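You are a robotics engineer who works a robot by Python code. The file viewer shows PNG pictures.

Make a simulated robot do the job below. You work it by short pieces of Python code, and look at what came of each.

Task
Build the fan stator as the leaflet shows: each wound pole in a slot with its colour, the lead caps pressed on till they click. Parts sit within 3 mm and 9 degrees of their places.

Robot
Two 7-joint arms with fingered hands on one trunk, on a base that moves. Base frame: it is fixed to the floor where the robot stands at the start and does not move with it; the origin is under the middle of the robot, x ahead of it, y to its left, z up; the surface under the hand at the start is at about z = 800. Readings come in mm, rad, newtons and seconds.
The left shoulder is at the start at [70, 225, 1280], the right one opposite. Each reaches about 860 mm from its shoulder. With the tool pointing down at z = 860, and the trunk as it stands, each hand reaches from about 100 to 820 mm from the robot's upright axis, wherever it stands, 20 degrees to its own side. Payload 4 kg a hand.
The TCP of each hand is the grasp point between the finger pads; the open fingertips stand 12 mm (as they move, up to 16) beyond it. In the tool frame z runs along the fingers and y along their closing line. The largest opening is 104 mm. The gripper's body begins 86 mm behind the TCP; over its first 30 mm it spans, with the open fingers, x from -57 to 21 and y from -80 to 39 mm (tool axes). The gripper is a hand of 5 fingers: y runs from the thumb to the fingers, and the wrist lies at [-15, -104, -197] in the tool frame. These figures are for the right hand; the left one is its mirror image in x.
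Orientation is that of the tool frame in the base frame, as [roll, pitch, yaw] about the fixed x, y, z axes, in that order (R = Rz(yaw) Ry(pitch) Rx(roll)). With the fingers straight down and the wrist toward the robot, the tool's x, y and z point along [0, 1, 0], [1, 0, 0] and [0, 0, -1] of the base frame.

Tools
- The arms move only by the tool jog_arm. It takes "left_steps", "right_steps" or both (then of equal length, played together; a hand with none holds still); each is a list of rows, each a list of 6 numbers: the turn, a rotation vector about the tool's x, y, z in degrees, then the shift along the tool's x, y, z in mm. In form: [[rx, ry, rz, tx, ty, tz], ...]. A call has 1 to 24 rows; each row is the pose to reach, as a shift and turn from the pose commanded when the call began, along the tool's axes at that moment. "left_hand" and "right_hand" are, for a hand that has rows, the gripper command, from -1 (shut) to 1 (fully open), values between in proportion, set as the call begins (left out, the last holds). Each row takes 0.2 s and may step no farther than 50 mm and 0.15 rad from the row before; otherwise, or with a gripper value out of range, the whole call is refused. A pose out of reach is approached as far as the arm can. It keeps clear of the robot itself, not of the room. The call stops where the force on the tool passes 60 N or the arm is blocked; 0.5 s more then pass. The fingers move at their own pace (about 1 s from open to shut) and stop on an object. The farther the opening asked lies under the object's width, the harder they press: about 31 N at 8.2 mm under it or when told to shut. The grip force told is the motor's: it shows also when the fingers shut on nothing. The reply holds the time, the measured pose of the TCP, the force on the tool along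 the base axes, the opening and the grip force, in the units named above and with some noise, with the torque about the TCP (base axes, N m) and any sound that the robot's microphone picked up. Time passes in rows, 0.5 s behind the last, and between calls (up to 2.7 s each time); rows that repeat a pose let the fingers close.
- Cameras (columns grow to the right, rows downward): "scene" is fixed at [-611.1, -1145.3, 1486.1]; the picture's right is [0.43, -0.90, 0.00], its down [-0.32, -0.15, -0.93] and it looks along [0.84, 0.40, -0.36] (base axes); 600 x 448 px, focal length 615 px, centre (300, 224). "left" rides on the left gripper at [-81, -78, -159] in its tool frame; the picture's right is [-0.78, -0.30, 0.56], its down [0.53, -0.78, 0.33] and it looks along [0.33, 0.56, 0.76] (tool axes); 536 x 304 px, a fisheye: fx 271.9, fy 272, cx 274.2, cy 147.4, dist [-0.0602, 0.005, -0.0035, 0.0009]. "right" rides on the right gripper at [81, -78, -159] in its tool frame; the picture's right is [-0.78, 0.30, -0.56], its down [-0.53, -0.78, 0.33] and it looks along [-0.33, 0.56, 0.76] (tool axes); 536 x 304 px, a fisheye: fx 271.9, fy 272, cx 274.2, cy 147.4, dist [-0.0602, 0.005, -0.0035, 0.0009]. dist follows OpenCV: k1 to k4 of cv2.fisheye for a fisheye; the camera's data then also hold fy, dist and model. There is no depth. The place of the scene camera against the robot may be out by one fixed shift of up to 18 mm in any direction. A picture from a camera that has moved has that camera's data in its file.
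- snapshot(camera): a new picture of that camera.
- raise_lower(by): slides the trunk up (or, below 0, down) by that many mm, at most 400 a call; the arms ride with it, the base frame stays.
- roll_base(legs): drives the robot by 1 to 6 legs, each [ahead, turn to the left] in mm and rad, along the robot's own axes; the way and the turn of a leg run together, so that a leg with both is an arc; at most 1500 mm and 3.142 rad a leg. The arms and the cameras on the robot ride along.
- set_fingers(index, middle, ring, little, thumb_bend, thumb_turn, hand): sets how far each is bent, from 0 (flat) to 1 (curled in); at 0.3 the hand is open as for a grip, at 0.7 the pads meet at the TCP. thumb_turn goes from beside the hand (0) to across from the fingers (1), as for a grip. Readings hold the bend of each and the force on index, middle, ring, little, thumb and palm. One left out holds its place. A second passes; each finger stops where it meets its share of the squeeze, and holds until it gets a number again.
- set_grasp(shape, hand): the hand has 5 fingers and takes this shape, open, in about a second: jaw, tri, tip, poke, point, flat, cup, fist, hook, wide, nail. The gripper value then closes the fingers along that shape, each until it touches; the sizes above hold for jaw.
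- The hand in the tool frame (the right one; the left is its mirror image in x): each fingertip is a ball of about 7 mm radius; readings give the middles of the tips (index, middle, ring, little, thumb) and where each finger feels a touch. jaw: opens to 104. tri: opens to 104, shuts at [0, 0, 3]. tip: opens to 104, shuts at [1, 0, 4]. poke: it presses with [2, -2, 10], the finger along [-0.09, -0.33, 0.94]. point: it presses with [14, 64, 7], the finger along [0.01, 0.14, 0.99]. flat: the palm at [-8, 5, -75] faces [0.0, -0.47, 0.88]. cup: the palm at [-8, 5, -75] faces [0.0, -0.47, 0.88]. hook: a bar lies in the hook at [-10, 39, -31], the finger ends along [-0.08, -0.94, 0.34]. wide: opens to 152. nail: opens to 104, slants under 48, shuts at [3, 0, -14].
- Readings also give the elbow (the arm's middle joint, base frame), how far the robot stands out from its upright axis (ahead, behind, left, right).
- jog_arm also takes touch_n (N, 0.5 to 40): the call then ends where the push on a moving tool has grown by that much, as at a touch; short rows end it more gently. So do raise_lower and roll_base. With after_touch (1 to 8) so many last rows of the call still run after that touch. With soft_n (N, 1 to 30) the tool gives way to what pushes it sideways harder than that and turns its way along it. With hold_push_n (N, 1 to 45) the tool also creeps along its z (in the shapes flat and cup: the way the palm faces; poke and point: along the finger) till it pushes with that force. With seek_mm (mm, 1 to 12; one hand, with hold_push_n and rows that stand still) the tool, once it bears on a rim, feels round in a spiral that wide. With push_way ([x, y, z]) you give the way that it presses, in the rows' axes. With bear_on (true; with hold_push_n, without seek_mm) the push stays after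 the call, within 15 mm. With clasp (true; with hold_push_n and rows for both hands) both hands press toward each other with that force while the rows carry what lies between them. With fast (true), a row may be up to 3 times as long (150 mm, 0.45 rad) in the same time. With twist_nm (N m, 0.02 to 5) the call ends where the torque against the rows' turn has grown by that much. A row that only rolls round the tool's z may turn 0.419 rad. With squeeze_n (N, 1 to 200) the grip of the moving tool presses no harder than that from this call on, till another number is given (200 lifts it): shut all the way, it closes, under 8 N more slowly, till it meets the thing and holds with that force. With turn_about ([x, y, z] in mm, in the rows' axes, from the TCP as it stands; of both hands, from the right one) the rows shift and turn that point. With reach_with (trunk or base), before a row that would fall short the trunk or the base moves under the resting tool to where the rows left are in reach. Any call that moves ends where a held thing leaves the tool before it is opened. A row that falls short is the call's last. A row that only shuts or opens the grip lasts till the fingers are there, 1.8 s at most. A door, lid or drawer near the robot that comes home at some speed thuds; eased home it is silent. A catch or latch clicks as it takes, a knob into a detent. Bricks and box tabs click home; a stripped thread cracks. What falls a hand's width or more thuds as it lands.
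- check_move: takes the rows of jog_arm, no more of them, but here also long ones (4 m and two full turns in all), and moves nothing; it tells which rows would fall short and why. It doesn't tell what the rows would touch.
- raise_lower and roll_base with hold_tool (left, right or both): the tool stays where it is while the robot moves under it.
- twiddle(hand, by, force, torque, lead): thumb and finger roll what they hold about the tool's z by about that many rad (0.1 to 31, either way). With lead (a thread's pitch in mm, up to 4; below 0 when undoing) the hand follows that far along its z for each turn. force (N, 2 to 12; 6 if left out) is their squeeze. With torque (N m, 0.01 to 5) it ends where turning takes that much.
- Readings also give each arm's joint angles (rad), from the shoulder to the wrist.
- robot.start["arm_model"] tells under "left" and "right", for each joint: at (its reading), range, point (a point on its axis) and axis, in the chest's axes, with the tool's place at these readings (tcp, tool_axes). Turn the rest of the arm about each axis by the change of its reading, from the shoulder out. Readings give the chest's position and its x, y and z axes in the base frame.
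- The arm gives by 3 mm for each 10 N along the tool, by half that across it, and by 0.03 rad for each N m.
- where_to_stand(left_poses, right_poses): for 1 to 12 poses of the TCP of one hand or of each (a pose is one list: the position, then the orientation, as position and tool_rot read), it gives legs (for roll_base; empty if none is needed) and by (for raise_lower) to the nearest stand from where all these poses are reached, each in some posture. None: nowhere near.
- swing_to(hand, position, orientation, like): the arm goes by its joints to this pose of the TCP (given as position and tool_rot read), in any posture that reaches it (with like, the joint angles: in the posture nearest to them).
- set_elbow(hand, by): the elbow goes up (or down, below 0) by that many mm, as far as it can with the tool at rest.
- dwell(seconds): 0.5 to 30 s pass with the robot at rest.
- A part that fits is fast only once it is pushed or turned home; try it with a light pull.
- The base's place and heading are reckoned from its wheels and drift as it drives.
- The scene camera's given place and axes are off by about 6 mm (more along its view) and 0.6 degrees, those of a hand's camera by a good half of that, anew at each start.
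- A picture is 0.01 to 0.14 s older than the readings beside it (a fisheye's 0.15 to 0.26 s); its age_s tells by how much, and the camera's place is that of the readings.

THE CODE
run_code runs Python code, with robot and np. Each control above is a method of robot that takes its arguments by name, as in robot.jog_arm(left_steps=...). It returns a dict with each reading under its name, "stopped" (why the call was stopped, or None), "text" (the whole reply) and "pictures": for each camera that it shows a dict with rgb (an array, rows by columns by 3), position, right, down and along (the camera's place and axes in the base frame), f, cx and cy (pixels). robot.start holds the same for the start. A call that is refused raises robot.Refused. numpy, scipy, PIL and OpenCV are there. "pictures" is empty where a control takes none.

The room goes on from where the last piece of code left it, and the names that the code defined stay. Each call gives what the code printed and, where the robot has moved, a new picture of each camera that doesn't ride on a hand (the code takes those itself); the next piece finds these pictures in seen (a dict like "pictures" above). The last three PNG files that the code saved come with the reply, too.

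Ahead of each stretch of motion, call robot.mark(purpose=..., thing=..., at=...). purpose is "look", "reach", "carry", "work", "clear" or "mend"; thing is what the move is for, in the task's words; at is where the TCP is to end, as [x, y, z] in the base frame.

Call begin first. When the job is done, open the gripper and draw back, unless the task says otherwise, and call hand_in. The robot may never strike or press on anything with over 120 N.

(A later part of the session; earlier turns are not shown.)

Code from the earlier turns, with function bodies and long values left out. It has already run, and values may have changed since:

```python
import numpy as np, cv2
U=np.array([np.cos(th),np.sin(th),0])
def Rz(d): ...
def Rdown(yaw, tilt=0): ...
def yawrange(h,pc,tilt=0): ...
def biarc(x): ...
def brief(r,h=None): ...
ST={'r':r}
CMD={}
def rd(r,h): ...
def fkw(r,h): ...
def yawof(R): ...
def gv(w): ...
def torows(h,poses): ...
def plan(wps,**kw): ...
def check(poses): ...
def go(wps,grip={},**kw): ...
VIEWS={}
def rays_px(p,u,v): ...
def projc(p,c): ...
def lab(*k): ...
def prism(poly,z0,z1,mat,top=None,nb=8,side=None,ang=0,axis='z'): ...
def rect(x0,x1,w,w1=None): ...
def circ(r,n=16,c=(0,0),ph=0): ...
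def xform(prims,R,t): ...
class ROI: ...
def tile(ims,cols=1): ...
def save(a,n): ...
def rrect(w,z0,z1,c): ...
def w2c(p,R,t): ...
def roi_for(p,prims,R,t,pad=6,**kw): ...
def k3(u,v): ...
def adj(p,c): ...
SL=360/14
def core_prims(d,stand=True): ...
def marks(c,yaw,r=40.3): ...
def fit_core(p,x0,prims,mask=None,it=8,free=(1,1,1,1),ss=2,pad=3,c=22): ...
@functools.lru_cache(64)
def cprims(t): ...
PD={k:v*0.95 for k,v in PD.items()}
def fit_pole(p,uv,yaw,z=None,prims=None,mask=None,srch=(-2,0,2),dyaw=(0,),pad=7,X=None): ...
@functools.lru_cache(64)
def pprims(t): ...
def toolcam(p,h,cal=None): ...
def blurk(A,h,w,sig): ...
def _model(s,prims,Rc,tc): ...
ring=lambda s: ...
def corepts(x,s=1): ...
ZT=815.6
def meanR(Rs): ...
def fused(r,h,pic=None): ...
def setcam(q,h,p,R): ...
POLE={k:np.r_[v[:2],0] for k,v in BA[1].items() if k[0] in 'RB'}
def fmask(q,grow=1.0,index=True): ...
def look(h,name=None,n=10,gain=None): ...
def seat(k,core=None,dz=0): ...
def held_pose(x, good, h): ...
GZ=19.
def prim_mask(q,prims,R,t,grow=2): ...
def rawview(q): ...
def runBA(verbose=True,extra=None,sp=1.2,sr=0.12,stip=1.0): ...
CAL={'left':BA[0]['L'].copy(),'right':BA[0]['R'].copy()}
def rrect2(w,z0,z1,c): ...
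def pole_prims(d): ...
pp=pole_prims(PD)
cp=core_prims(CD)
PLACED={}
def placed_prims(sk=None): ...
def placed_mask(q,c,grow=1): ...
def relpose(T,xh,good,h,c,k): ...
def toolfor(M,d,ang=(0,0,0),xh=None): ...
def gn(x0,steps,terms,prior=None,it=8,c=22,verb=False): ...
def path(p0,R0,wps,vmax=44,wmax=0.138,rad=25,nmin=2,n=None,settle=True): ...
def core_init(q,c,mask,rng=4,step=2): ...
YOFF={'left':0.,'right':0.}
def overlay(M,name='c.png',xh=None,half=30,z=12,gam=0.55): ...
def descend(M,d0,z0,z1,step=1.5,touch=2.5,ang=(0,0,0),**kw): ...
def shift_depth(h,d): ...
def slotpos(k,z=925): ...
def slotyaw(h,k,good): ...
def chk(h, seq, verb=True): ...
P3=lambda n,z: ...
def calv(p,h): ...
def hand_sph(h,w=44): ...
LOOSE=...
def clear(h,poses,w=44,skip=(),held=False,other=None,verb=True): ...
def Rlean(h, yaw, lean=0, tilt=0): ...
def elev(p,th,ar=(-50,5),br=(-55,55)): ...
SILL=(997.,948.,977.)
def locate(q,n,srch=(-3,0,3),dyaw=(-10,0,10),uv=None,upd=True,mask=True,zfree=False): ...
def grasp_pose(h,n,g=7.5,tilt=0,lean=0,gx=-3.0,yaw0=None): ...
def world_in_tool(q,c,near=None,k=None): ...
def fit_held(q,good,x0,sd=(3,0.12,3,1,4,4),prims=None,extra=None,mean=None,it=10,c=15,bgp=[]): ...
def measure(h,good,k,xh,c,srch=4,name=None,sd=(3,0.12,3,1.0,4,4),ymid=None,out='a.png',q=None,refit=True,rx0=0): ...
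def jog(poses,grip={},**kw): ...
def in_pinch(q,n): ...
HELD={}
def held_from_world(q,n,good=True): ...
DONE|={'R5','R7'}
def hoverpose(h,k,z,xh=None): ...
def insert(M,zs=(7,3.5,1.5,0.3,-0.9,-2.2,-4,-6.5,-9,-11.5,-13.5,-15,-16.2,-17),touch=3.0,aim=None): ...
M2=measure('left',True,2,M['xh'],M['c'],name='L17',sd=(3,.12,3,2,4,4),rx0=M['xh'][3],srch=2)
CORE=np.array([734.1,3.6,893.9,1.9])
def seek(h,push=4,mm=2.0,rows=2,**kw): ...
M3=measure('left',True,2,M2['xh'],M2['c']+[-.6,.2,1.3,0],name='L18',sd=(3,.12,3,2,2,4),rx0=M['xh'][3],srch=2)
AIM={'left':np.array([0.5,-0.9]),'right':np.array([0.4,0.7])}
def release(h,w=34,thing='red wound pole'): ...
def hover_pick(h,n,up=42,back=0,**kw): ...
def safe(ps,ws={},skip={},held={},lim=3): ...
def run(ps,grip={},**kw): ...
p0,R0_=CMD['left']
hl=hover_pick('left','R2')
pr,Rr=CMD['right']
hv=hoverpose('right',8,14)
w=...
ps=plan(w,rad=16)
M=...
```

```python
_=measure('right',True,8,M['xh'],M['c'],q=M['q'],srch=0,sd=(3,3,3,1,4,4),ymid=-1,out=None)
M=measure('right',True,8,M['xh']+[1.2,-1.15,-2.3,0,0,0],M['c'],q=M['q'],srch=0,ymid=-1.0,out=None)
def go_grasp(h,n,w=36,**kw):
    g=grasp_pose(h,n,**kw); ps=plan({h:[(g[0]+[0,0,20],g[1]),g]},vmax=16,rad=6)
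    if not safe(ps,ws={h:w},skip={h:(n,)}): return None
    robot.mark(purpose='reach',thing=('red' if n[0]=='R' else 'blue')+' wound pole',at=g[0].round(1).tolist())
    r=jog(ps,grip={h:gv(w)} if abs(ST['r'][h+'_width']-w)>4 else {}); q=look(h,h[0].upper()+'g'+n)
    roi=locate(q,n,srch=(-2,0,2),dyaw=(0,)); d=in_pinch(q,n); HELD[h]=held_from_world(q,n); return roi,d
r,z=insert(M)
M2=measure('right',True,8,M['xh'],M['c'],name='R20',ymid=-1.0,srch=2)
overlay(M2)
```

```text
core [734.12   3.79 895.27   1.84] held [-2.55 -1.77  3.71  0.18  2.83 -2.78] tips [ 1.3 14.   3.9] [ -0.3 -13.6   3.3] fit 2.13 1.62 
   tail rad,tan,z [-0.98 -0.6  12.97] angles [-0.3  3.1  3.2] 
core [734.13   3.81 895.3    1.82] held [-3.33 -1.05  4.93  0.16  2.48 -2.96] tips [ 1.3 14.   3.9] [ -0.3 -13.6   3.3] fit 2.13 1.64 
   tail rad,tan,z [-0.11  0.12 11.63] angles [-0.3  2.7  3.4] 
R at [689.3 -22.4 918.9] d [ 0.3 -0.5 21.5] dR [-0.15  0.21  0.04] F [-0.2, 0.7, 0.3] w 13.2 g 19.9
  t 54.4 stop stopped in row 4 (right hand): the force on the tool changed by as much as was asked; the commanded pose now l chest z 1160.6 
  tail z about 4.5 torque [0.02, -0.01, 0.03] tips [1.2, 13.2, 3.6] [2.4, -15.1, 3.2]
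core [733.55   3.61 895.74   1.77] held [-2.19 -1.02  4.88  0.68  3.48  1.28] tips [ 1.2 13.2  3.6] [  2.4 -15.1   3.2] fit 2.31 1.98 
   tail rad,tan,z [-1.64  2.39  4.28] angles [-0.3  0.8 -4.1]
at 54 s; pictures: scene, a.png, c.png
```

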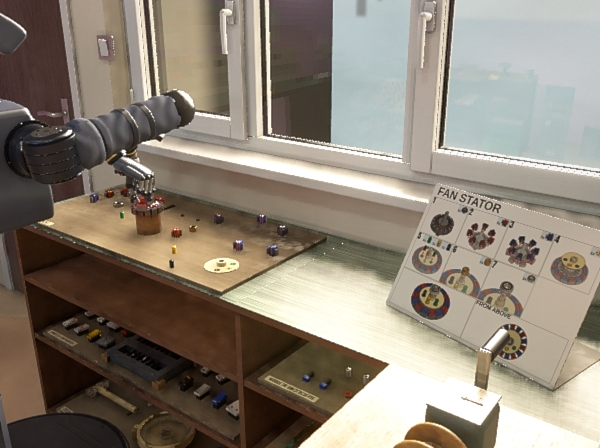

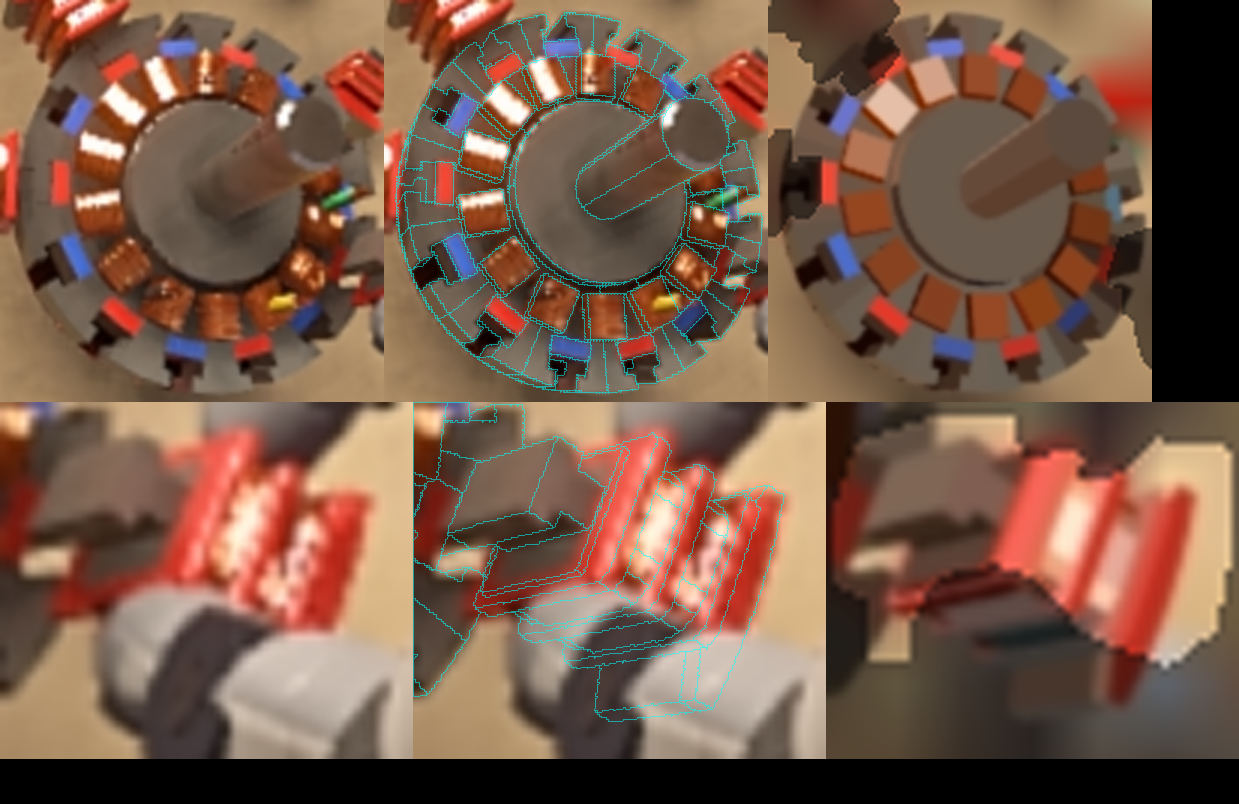

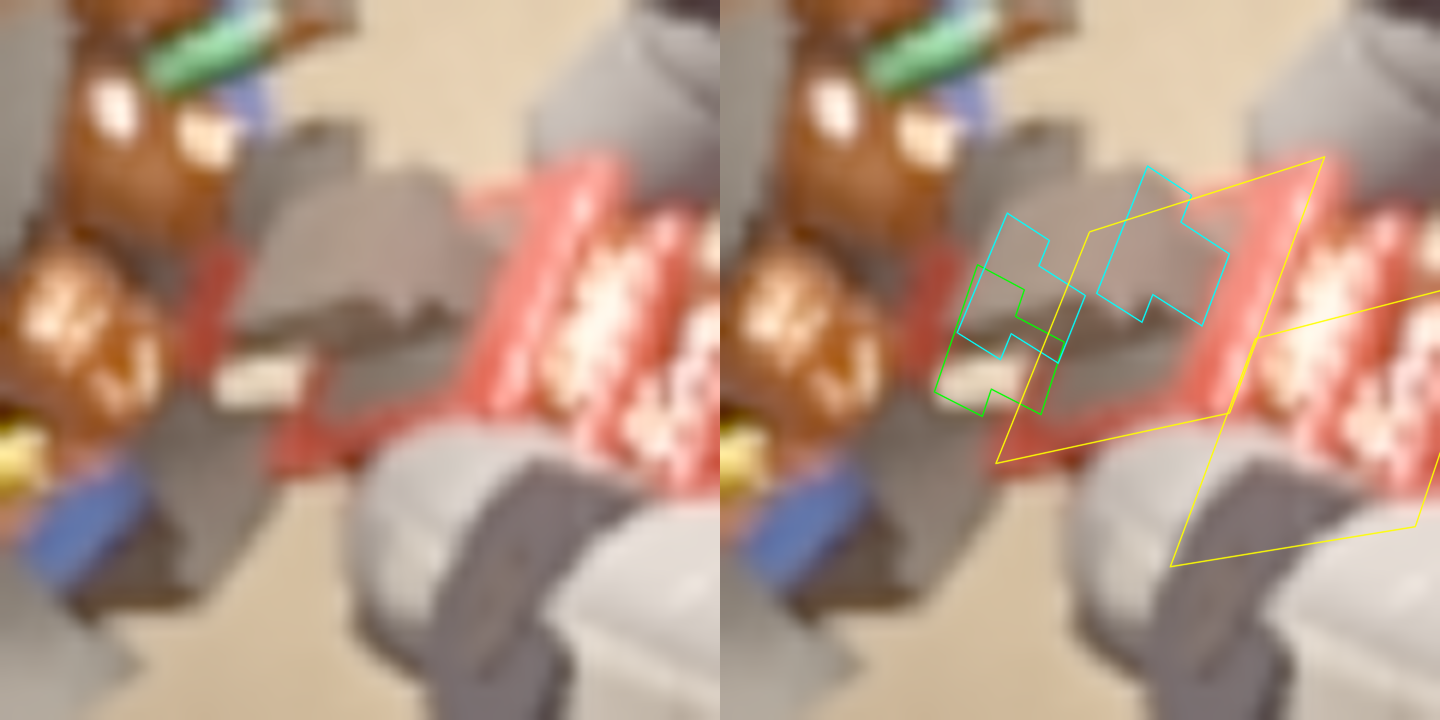

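```python
YOFF['right']=-0.4
def realign(M,z=7.0,name=None,**kw):
    h=M['h']; a=AIM[h]; p,R=toolfor(M,np.array([a[0],a[1],z]))
    robot.mark(purpose='carry',thing=('red' if M['k']%2==0 else 'blue')+' wound pole',at=p.round(1).tolist())
    r=go({h:[(p,R)]},vmax=8,nmin=1)
    return measure(h,True,M['k'],M['xh'],M['c'],srch=2,name=name,rx0=M['xh'][3],**kw)
M3=realign(M2,6.5,ymid=-1.15)
overlay(M3)
```

```text
R at [687.3 -23.6 920.1] d [-0.  -1.3 -1.1] dR [ 0.13 -0.04 -0.29] F [0.8, -0.1, -0.5] w 13.1 g 19.7
  t 55.3 stop None chest z 1160.5 
core [733.95   4.28 896.81   2.1 ] held [-2.07 -1.18  4.73  1.02  4.48  1.05] tips [ 1.3 13.   3.7] [  1.9 -13.7   3.1] fit 2.23 1.73 
   tail rad,tan,z [0.73 0.86 5.55] angles [-0.4  1.1 -0.3]
at 55 s; pictures: scene, a.png, c.png
```

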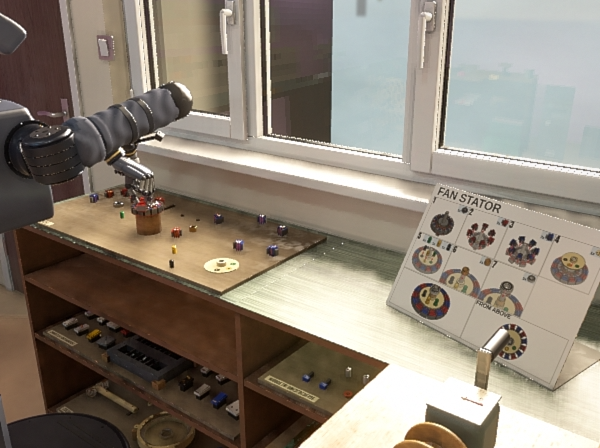

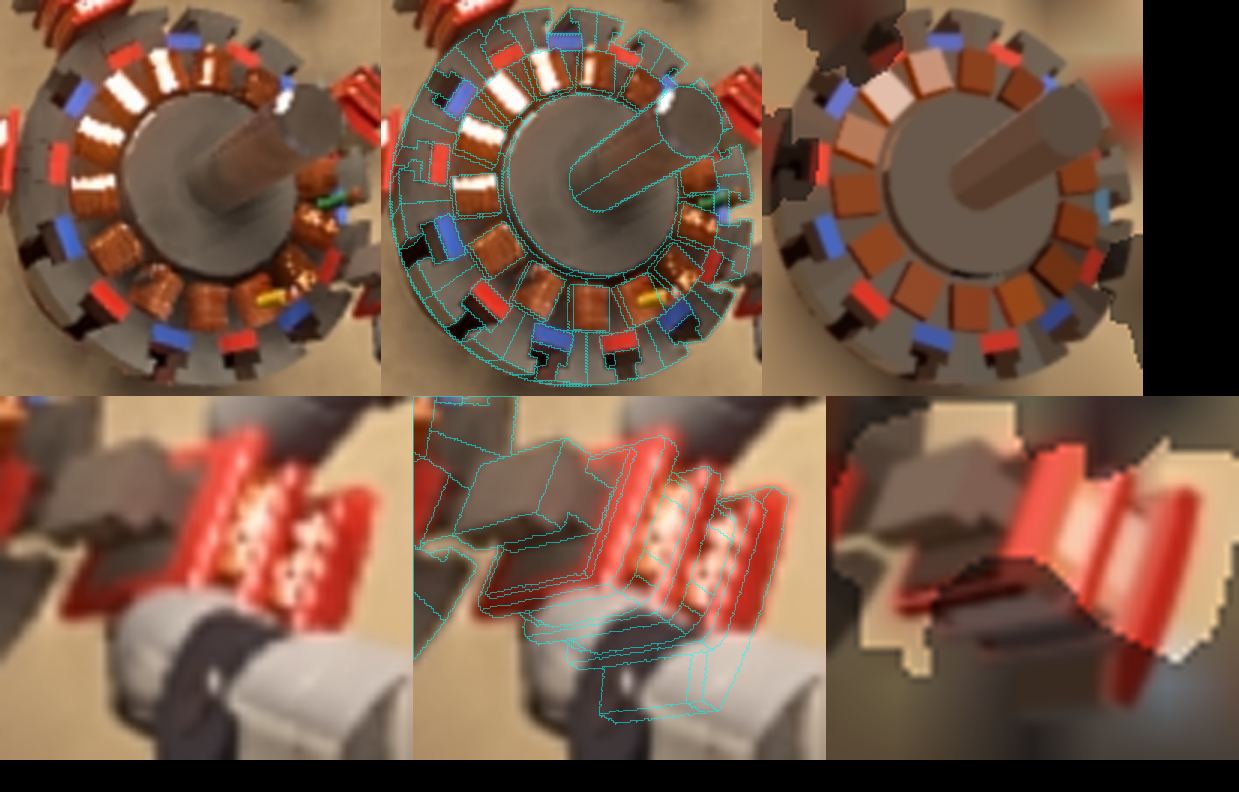

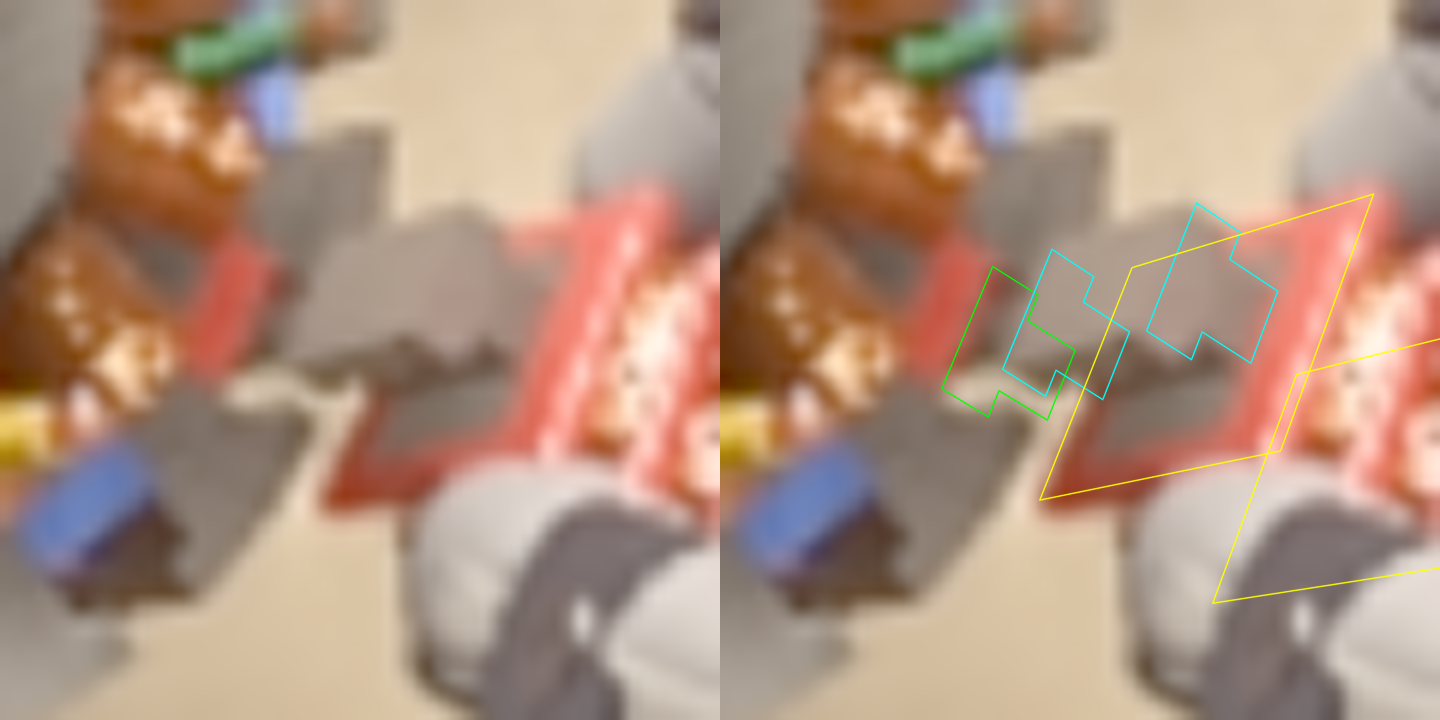

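```python
def insert(M,zs=(3.5,1.5,0.3,-0.9,-2.2,-4,-6.5,-9,-11.5,-13.5,-15,-16.2,-17.2),touch=3.0,aim=None,keepR=True):
    h=M['h']; a=AIM[h] if aim is None else aim; A=Rz(M['c'][3]+M['k']*SL); p0,R=M['q']['T']; zs=[z for z in zs if z<M['d'][2]-0.5]
    f=(lambda z:(p0+A@(np.array([a[0],a[1],z])-M['d']),R)) if keepR else (lambda z:toolfor(M,np.array([a[0],a[1],z])))
    ps=[f(z) for z in zs]
    robot.mark(purpose='carry',thing=('red' if M['k']%2==0 else 'blue')+' wound pole',at=ps[-1][0].round(1).tolist())
    r=jog({h:ps},touch_n=touch); z=CMD[h][0][2]-f(0)[0][2]
    print('  tail z about %.1f'%z,'torque',r[h+'_ft_torque'],'tips',r[h+'_fingertips'][0],r[h+'_fingertips'][4]); return r,z
r,z=insert(M3)
M4=measure('right',True,8,M3['xh'],M3['c'],name='R21',ymid=-1.15,srch=2,rx0=M3['xh'][3])
overlay(M4)
```

```text
R at [687.5 -22.7 897.1] d [-0.2 -0.4 -1.1] dR [ 0.06 -0.04 -0.05] F [-0.9, 0.2, -0.3] w 12.9 g 19.7
  t 58.8 stop stopped in row 13 (right hand): the force on the tool changed by as much as was asked; the commanded pose now  chest z 1160.5 
  tail z about -18.3 torque [0.02, 0.03, 0.03] tips [1.4, 13.2, 3.6] [0.4, -14.5, 2.4]
core [733.53   3.76 895.68   1.88] held [-1.46 -1.16  3.16  1.59  3.45  1.4 ] tips [ 1.4 13.2  3.6] [  0.4 -14.5   2.4] fit 2.28 1.86 
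   tail rad,tan,z [ -0.34   0.76 -15.85] angles [-1.   0.1 -0.5]
at 59 s; pictures: scene, a.png, c.png
```

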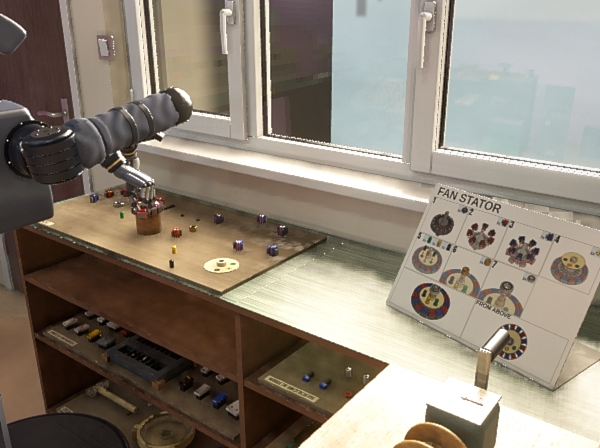

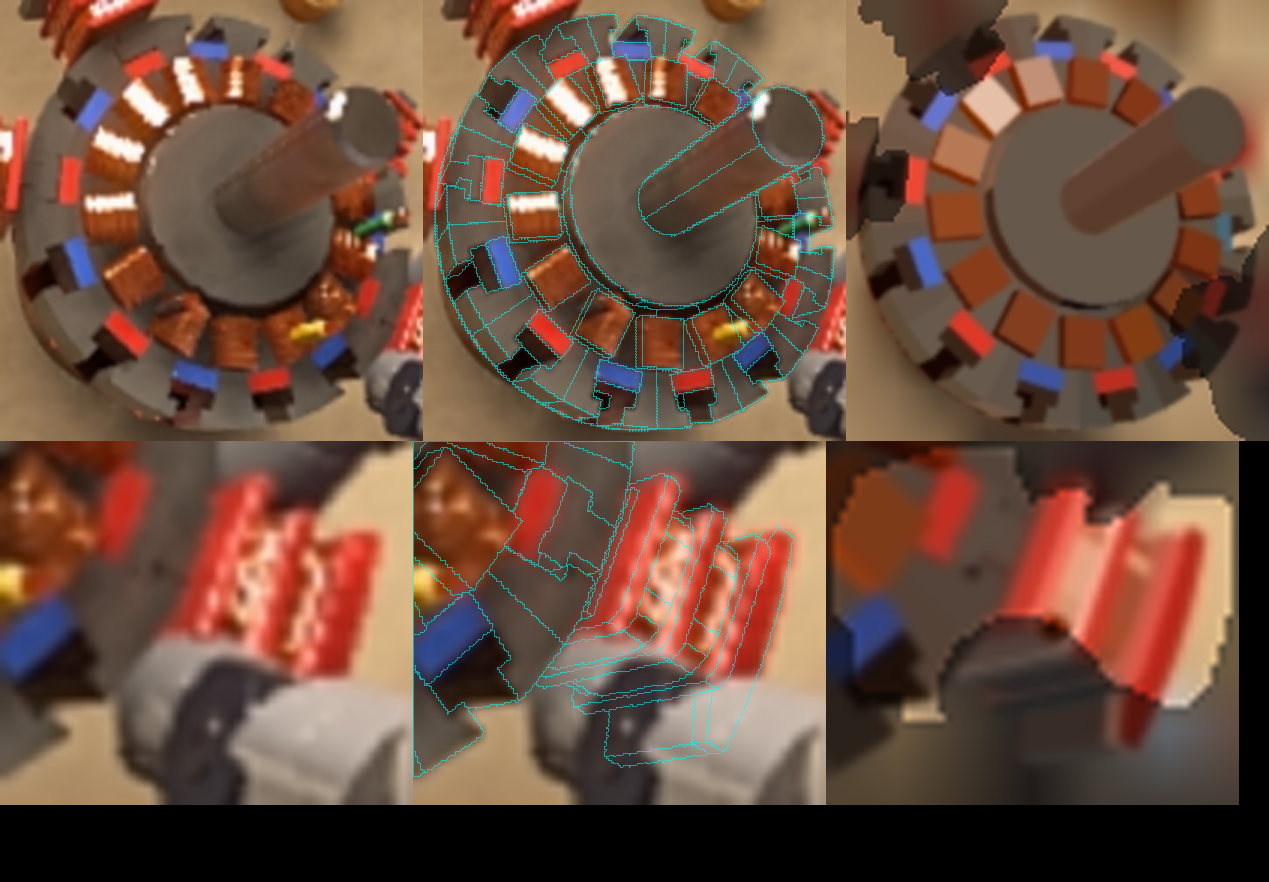

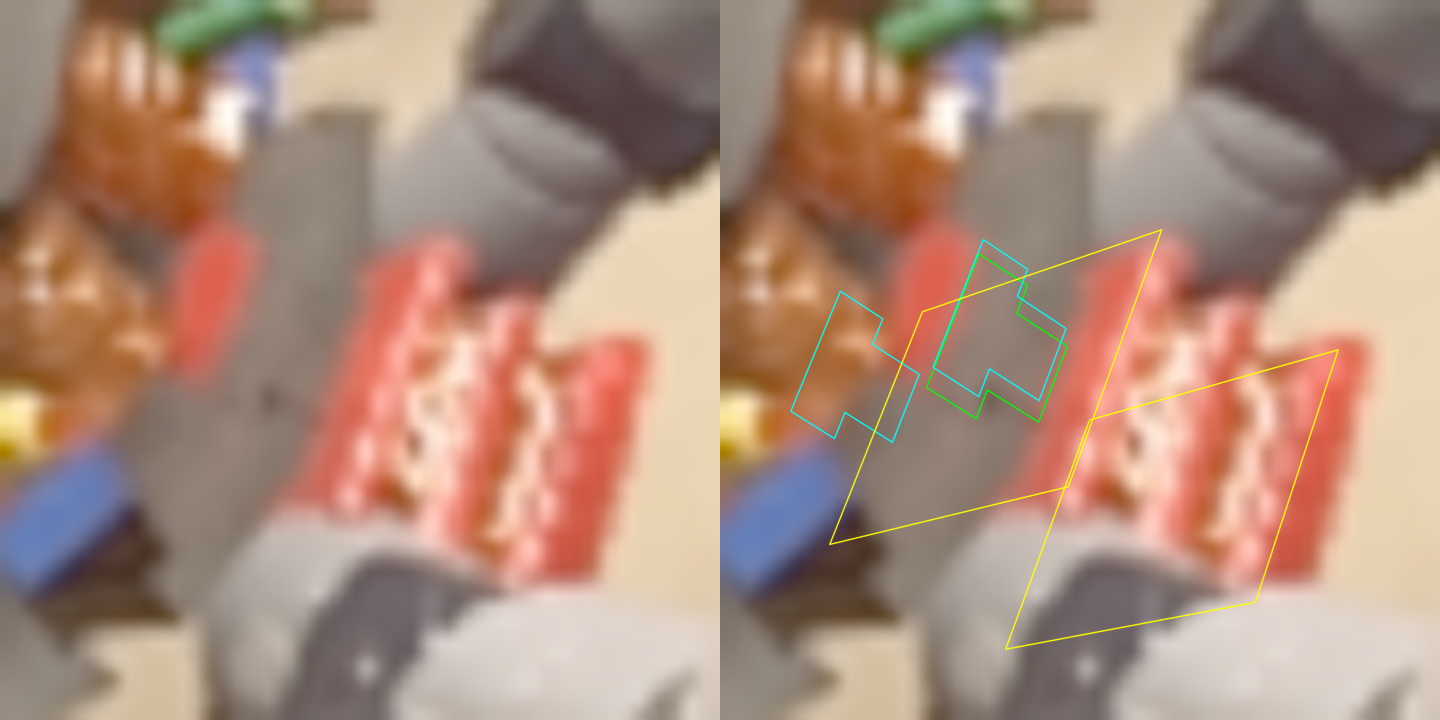

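```python
PLACED[8]=0.; AIM['right']=np.array([0.2,0.75]); YMID={'left':None,'right':-1.15}
g=grasp_pose('left','R2',g=7.5); pr,Rr=CMD['right']; hr=hover_pick('right','B5',g=5.5,back=8)
w={'left':[(g[0]+[0,0,20],g[1]),g],'right':[(pr+[-4,-3,42],Rr),(np.array([720,-170,935.]),Rdown(-45)),hr]}
ps=plan(w,rad=10)
def after_down(h,n,out='a.png'):
    q=look(h,h[0].upper()+'g'+n); roi=locate(q,n,srch=(-2,0,2),dyaw=(0,)); d=in_pinch(q,n); HELD[h]=held_from_world(q,n); save(roi.view(6),out); return d,roi
if safe(ps,skip={'left':('R2',),'right':(8,)}):
    release('right',38)
    robot.mark(purpose='reach',thing='red wound pole',at=g[0].round(1).tolist())
    r=run(ps)
    d,roi=after_down('left','R2')
```

```text
13 rows; every row is in reach
left clearance {'table': (11.7, 12, 0)}
right clearance {'core': (7.7, 0, 15)}
R at [688.  -22.4 897.1] d [ 0.6  0.2 -0.1] dR [ 0.04  0.03 -0.07] F [-0.42, -0.3, 0.19] w 36.1 g 0.1
  t 60.5 stop None chest z 1160.5 
L at [925.  211.9 837.5] d [ 0.1 -2.2 -0.4] dR [-0.05 -0.19 -0.28] F [1.0, -0.1, 0.2] w 37.3 g 0.0
R at [ 869.6 -364.2  880.4] d [-0.9  0.6 -1.2] dR [0.07 0.18 0.05] F [0.4, -0.9, 0.3] w 36.1 g 0.0
  t 63.6 stop None chest z 1160.2 
R2 [920.5 214.3 137.4] moved [-1.7  0.1 -1.6] fit 1.03 
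  pinch at pole x -4.6 y -1.0, 7.8 under its top; yaw off 1.4
at 64 s; pictures: scene, a.png
```

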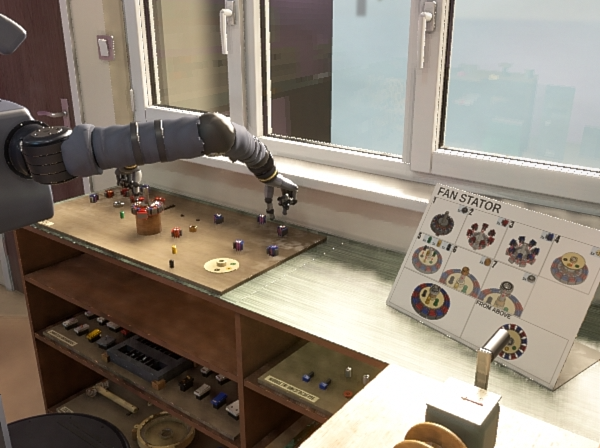

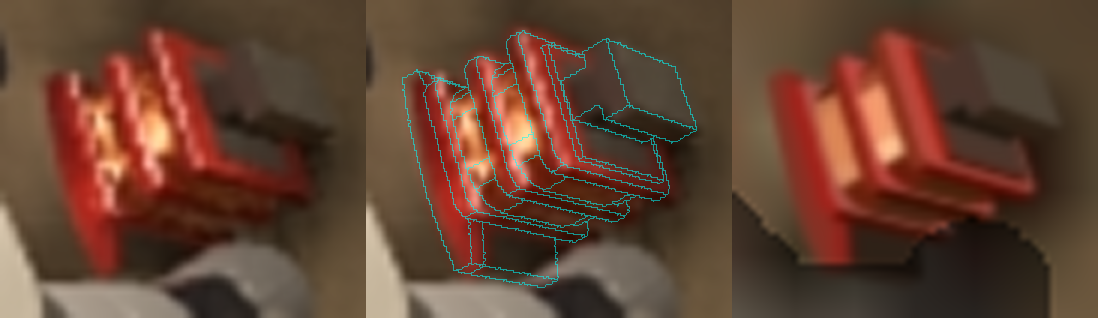

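```python
def col(n): return ('red' if n[0]=='R' else 'blue')+' wound pole'
def grip(h,n,d,gx=-2.2,g=None,sq=20):
    p,R=CMD[h]; dz=0 if g is None else (PD['H']-g)-d[2]
    sh=Rz(POLE[n][2])@np.array([gx-d[0],-d[1],dz]); assert np.linalg.norm(sh)<5,sh
    if np.linalg.norm(sh)<1.0: sh*=0
    robot.mark(purpose='reach',thing=col(n),at=(p+sh).round(1).tolist())
    r=jog({h:[(p+sh,R)]*(2 if sh.any() else 1)},grip={h:-1},squeeze_n=sq); HELD[h]=HELD[h].copy(); HELD[h][:3]-=R.T@sh
    if r[h+'_grip_force']<0.6*sq: r=jog({h:[CMD[h]]},grip={h:-1})
    print('  tips',r[h+'_fingertips'][0],r[h+'_fingertips'][4],'held',HELD[h].round(1)); DONE.add(n); return 10<r[h+'_width']<19
def carry(h,n,k,via,z=9,other={},skip={}):
    hv=hoverpose(h,k,z); out=Rz(CORE[3]+k*SL)@[1,0,0]
    w={h:via+[(hv[0]+8*out+[0,0,18],hv[1]),hv],**other}; ps=plan(w,rad=14)
    if not safe(ps,held={h:True},skip=skip): return None
    robot.mark(purpose='carry',thing=col(n),at=hv[0].round(1).tolist()); r=run(ps)
    return measure(h,True,k,HELD[h],CORE,name=h[0].upper()+'h'+n,srch=4,sd=(3,.12,3,2,4,4),rx0=HELD[h][3],ymid=YMID[h])
if grip('left','R2',d):
    p0,R0_=CMD['left']
    M=carry('left','R2',6,[(p0+[0,0,40],R0_),(np.array([740,115,935.]),Rdown(60))],z=11)
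```

```text
L at [923.6 213.3 837.9] d [ 1.  -1.3  0.3] dR [-0.06 -0.04 -0.02] F [0.6, -0.4, 0.7] w 22.9 g 0.0
  t 64.4 stop None chest z 1160.2 
L at [923.5 213.5 837.4] d [ 1.  -1.2 -0.2] dR [-0.01 -0.01 -0.03] F [0.2, 0.28, 0.14] w 15.0 g 20.2
  t 65.1 stop None chest z 1160.2 
  tips [-1.1, 10.4, 3.6] [0.5, -17.8, 3.0] held [ 1.3 -1.5  3.   0.1  0.1  1.4]
11 rows; every row is in reach
left clearance {'core': (1.2, 10, 24), 'lead': (2.3, 10, 24), 'table': (11.6, 0, 26)}
at 65 s; pictures: scene
```

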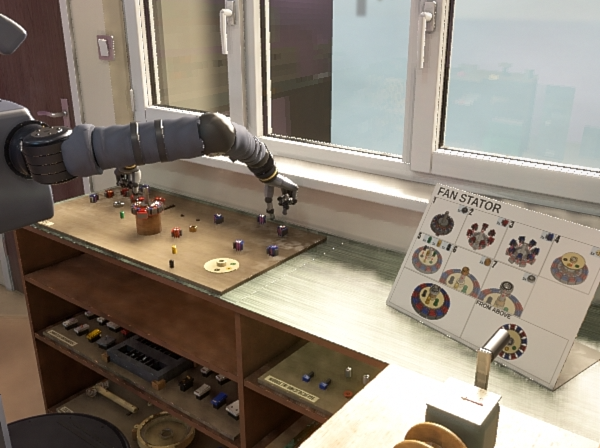

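```python
import inspect
_hs=hand_sph
def held_sph(h):
    R,t=held_pose(HELD[h],True,h); P=np.array([(-13.2,2,9,4),(-13.2,-2,9,4),(-13.2,0,17,4.5),(0,0,9,9.5),(0,0,17,9.5),(9,8,9,6),(9,-8,9,6)],float)
    return np.c_[P[:,:3]@R.T+t,P[:,3]]
def clear(h,poses,w=44,skip=(),held=False,other=None,verb=True):
    S=hand_sph(h,w); res={}
    if held is True: S=np.vstack([S,held_sph(h)])
    elif held is not False and held is not None: S=np.vstack([S,held])
    def upd(k,d,i): 
        j=int(np.argmin(d))
        if k not in res or d[j]<res[k][0]: res[k]=(round(float(d[j]),1),i,j)
    def cyl(C,r,c,R,z0,z1):
        a=np.hypot(C[:,0]-c[0],C[:,1]-c[1])-R; b=np.maximum(C[:,2]-z1,z0-C[:,2]); return np.where((a>0)&(b>0),np.hypot(a,b),np.maximum(a,b))-r
    ps=[CMD[h]]+list(poses); ps=[q for a,b in zip(ps[:-1],ps[1:]) for q in (((a[0]+b[0])/2,b[1]),b)]
    oh='left' if h=='right' else 'right'; So=hand_sph(oh)
    for i,(p,R) in enumerate(ps):
        C=p+S[:,:3]@R.T; r=S[:,3]; u=C@U
        a=SILL[0]-u; b=np.maximum(C[:,2]-SILL[2],SILL[1]-C[:,2]); upd('sill',np.where((a>0)&(b>0),np.hypot(a,b),np.maximum(a,b))-r,i//2); upd('wall',1045-u-r,i//2)
        upd('table',(C[:,2]-ZT-r)[:24],i//2)
        if 'shaft' not in skip: upd('shaft',cyl(C,r,CORE,7,890,949),i//2)
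        if 'core' not in skip: upd('core',cyl(C,r,CORE,47,816,897),i//2)
        if 'lead' not in skip:
            for a_ in (105,168,-129): upd('lead',cyl(C,r,CORE[:3]+Rz(a_)@[30,0,0],1.5,895,LEADZ),i//2)
        for k in PLACED:
            if k not in skip: upd('k%d'%k,np.minimum(cyl(C,r,CORE[:3]+Rz(CORE[3]+k*SL)@[55,0,0],10,874,900),cyl(C,r,CORE[:3]+Rz(CORE[3]+k*SL)@[60,0,0],12,874,896)),i//2)
        for n,x in POLE.items():
            if n not in DONE and n not in skip: upd(n,cyl(C,r,x,16,ZT,ZT+26),i//2)
        for n,x in LOOSE.items():
            if n not in DONE and n not in skip: upd(n,cyl(C,r,x,x[3],ZT,x[2]),i//2)
        po,Ro=other[min(i//2,len(other)-1)] if other else CMD[oh]; Co=po+So[:,:3]@Ro.T
        upd('other',(np.linalg.norm(C[:,None]-Co,axis=2)-r[:,None]-So[:,3]).min(1),i//2)
    o={k:v for k,v in sorted(res.items(),key=lambda t:t[1][0]) if v[0]<(30 if k in('other','sill') else 15)}
    if verb: print(h,'clearance',o)
    return res
LEADZ=922
p0,R0_=CMD['left']
M=carry('left','R2',6,[(p0+[0,0,40],R0_),(np.array([740,115,935.]),Rdown(60))],z=11)
```

```text
11 rows; every row is in reach
left clearance {'core': (5.1, 10, 27), 'lead': (7.6, 10, 24)}
L at [687.3  26.1 923.7] d [ 1.8 -0.6  1.5] dR [ 0.03  0.11 -0.13] F [0.7, -0.4, -2.0] w 13.2 g 20.3
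  t 68.0 stop None chest z 1162.5 
core [733.49   1.41 893.7    2.1 ] held [ 1.32 -2.42  3.06 -0.37  3.97  0.91] tips [-2.3 11.3  3.5] [  0.3 -16.1   2.3] fit 2.43 2.43 
   tail rad,tan,z [ 0.86 -1.85 10.43] angles [-0.4 -3.9  0.2]
at 68 s; pictures: scene, a.png
```

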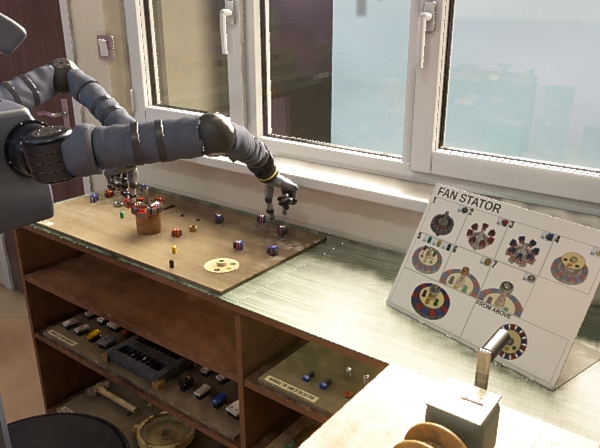

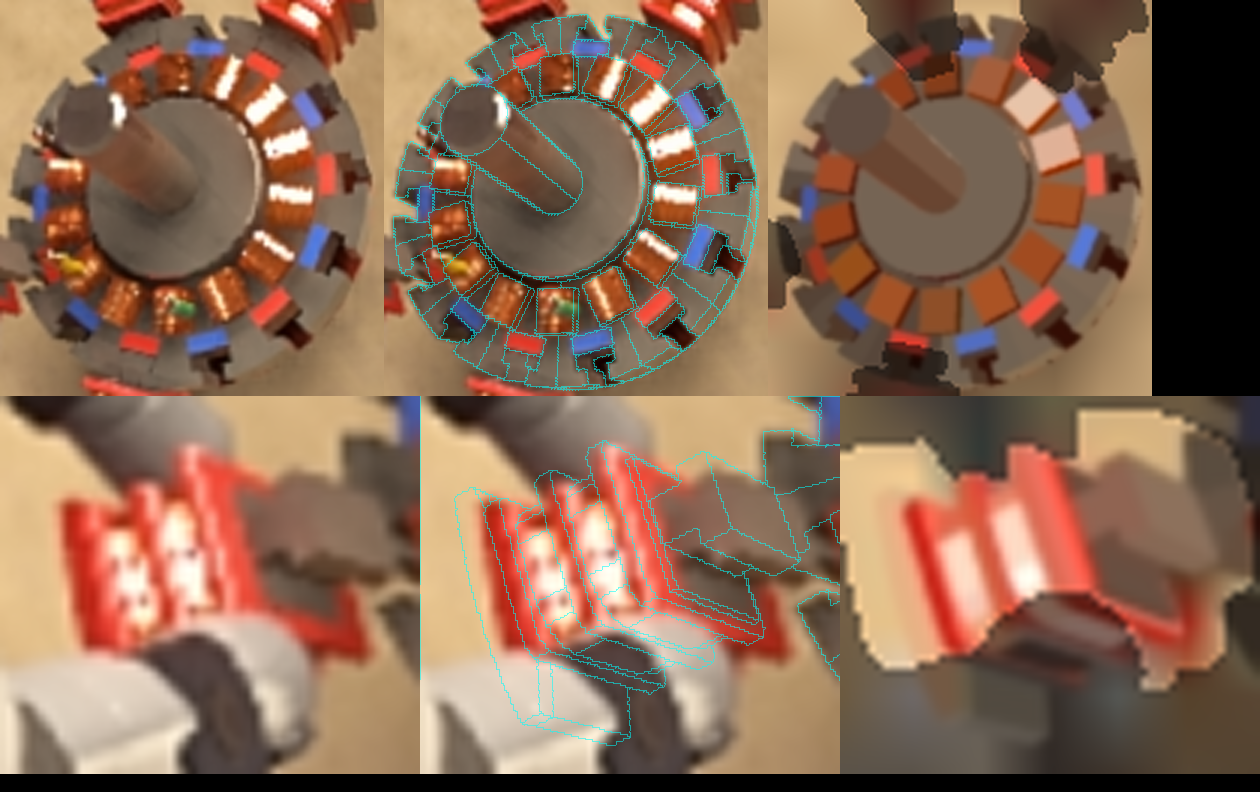

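```python
def fit_held(q,good,x0,sd=(3,0.12,3,1,4,4),prims=None,extra=None,mean=None,it=10,c=15,bgp=[],srch=True):
    h=q['h']; t=toolcam(q,h,CAL[h]); prims=prims or pp; m=fmask(q,0.6,index=False); mi=fmask(q,0.6); I3=w2c(t,np.eye(3),np.zeros(3))
    mean=np.array(x0 if mean is None else mean,float); x0=np.array(x0,float); x0[1]=mean[1]
    if srch:
        roi=roi_for(t,prims,*held_pose(x0,good,h),pad=8,mask=mi,ss=2); best=None
        for dx in np.arange(-3.6,3.7,1.2):
            for dz in np.arange(-4.5,4.6,1.5):
                x=x0+[dx,0,dz,0,0,0]; roi.W=roi.m.copy(); roi.model(xform(prims,*held_pose(x,good,h))+bgp,*I3); f=roi.reweight(25)
                if best is None or f<best[0]: best=(f,x)
        x0=best[1]; mean[[0,2]]=x0[[0,2]]
    R,tt=held_pose(x0,good,h); roi=roi_for(t,prims,R,tt,pad=5,mask=m,ss=4)
    roi.model(prims,*w2c(t,R,tt)); cov=roi.cov.reshape(roi.h,roi.w); x0_,y0_,x1_,y1_=roi.box
    keep=(mi[y0_:y1_,x0_:x1_]>0)|(cv2.erode((cov>.5).astype(np.uint8),np.ones((2,2),np.uint8))>0)
    keep&=cv2.dilate((cov>.5).astype(np.uint8),np.ones((11,11),np.uint8))>0
    roi.m=roi.m*keep.ravel()
    x,f,C=gn(x0,[.25,.25,.3,1,1,1],[(roi,lambda x:(xform(prims,*held_pose(x,good,h))+bgp,*I3),range(6))],prior=lambda x:4*(x-mean)/np.array(sd),it=it,c=c)
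    return x,f,roi,C
M=measure('left',True,6,HELD['left'],M['c'],q=M['q'],srch=0,sd=(3,.12,3,2,4,4),rx0=0)
_=measure('left',True,6,M['xh'],M['c'],q=M['q'],srch=0,sd=(3,3,3,2,4,4),rx0=0,out=None)
```

```text
core [733.49   1.41 893.7    2.1 ] held [ 2.42 -2.44  7.34  0.19 -1.02  4.18] tips [-2.3 11.3  3.5] [  0.3 -16.1   2.3] fit 2.45 1.59 
   tail rad,tan,z [ 0.71 -0.9   7.31] angles [ 0.1  1.  -3.1] 
core [733.49   1.41 893.7    2.1 ] held [ 2.05 -2.96  6.63  0.07 -1.38  4.37] tips [-2.3 11.3  3.5] [  0.3 -16.1   2.3] fit 2.43 1.57 
   tail rad,tan,z [ 0.25 -0.36  8.09] angles [-0.   1.4 -3.3]
at 68 s; pictures: a.png
```

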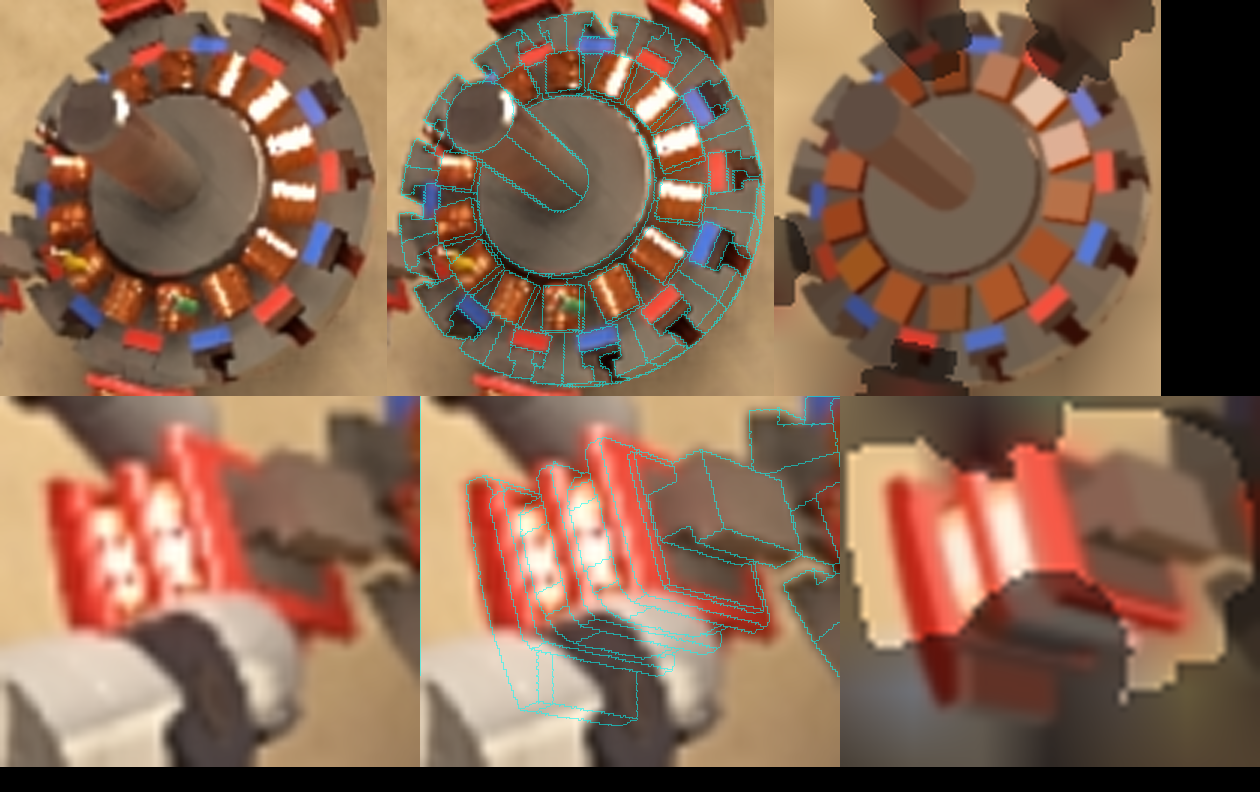

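```python
def fit_depth(q,x,z=None,c=15):
    z=ZT if z is None else z; m=fmask(q); roi=roi_for(q,pp,Rz(x[2]),[x[0],x[1],z],pad=6,mask=m,ss=4); u=np.r_[x[:2],z+15]-q['position']; u/=np.linalg.norm(u)
    pos=lambda v:np.array([v[0],v[1],z])+u*v[3]
    v,f,C=gn(np.r_[x,0],[.25,.25,1,3],[(roi,lambda v:(pp,*w2c(q,Rz(v[2]),pos(v))),range(4))],c=c); return np.r_[pos(v),v[2]],roi
for nm,x in (('L5',(789.2,283.9,36.4)),('L6',(785.4,285,37)),('L14',(961.5,-59.9,86.5)),('L15',POLE['R5']),('R14',(821.7,-411.4,-101.6)),('R15',POLE['R7']),('L19',(922.2,214.2,139)),('LgR2',POLE['R2'])):
    v=VIEWS[nm]; qq=setcam(dict(v),v['h'],*v['T']); x,f,roi=fit_pole(qq,None,x[2],X=x[:2],srch=(-1.5,0,1.5),mask=fmask(qq)); X,roi=fit_depth(qq,x); p,R=v['T']
    print(nm,x.round(1),X.round(1),'in tool',(R.T@(X[:3]+[0,0,GZ]-p)).round(1),'tcp z',p[2].round(1))
```

```text
L5 [788.3 285.4  35.8] [788.3 285.4 815.8  35.9] in tool [-10.6   4.2  45. ] tcp z 879.8
L6 [784.4 286.3  35.4] [787.5 285.8 811.5  35. ] in tool [ 1.4 -1.8  6.5] tcp z 837.0
L14 [961.4 -60.1  86.7] [961.3 -60.1 815.7  86.7] in tool [-5.2 11.5 47.9] tcp z 879.9
L15 [960.5 -60.4  88. ] [959.6 -61.1 816.9  88.1] in tool [ 1.2 -3.3  1.4] tcp z 837.8
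R14 [ 821.8 -411.4 -101.5] [ 819.7 -407.8  822.8 -101.5] in tool [ 0.  -0.1 43. ] tcp z 884.7
R15 [ 820.9 -412.1 -102. ] [ 821.1 -412.4  815.2 -102.2] in tool [-3.4 -1.7  3.5] tcp z 837.7
L19 [922.1 214.1 139. ] [921.3 218.9 807.1 137.7] in tool [ 2.8  1.4 53.6] tcp z 879.7
LgR2 [920.5 214.3 137.4] [920.5 214.9 814.8 137.3] in tool [ 4.2 -2.   3.8] tcp z 837.6
at 68 s; pictures: none, as the robot has not moved
```

```python
def measure(h,good,k,xh,c,srch=4,name=None,sd=(3,0.12,3,1.0,4,4),ymid=None,out='a.png',q=None,refit=True,rx0=0,hs=True):
    q=q or look(h,name); t=toolcam(q,h,CAL[h]); tips=np.array(q['r'][h+'_fingertips']); xh=np.array(xh,float)
    base=fmask(q)*prim_mask(t,pp,*held_pose(xh,good,h),grow=4 if hs else 2)
    if srch: c=core_init(q,c,base*placed_mask(q,c,3),srch,2)
    c,f,rc,C=fit_core(q,np.array(c,float),cp,mask=base*placed_mask(q,c),it=8,c=18)
    mean=xh.copy(); mean[1]=(tips[0,1]+tips[4,1])/2+YOFF[h] if ymid is None else ymid; mean[3]=rx0
    x2,f2,rh,C=fit_held(q,good,xh,sd=sd,mean=mean,bgp=world_in_tool(q,c),srch=hs)
    if refit: xh=x2
    d,a=relpose(q['T'],xh,good,h,c,k)
    print('core',c.round(2),'held',x2.round(2),'tips',tips[0],tips[4],'fit',round(f/rc.m.sum(),2),round(f2/rh.m.sum(),2),'\n   tail rad,tan,z',d.round(2),'angles',a.round(1),'grip depth %.1f'%((tips[0,2]+tips[4,2])/2-xh[2]+PD['H']-GZ))
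    if out: save(tile([rc.view(3),rh.view(7)]),out)
    return dict(q=q,c=c,xh=xh,d=d,a=a,h=h,good=good,k=k,x2=x2,rh=rh,rc=rc)
YMID={'left':None,'right':None}; YOFF={'left':0.,'right':-0.6}
def onaim(M,tol=1.6,atol=2.2): return np.linalg.norm(M['d'][:2]-AIM[M['h']])<tol and np.abs(M['a']).max()<atol
M1=realign(M,6.5,hs=False,out='b.png')
if onaim(M1):
    r,z=insert(M1)
    M2=measure('left',True,6,M1['xh'],M1['c'],name='L22',srch=2,rx0=M1['xh'][3],hs=False); overlay(M2)
```

```text
L at [687.1  25.  922.3] d [ 1.  -0.9  0.5] dR [-0.03  0.22  0.24] F [-0.6, -0.3, -0.9] w 12.8 g 19.5
  t 68.8 stop None chest z 1159.9 
core [735.24   2.7  893.03   2.49] held [ 1.44 -2.29  7.11  0.67 -1.87  7.43] tips [-2.3 11.3  3.5] [ -0.6 -15.9   2.1] fit 2.37 1.52 
   tail rad,tan,z [0.27 1.34 7.62] angles [ 0.5  0.7 -3.5] grip depth 2.6
at 69 s; pictures: scene, b.png
```

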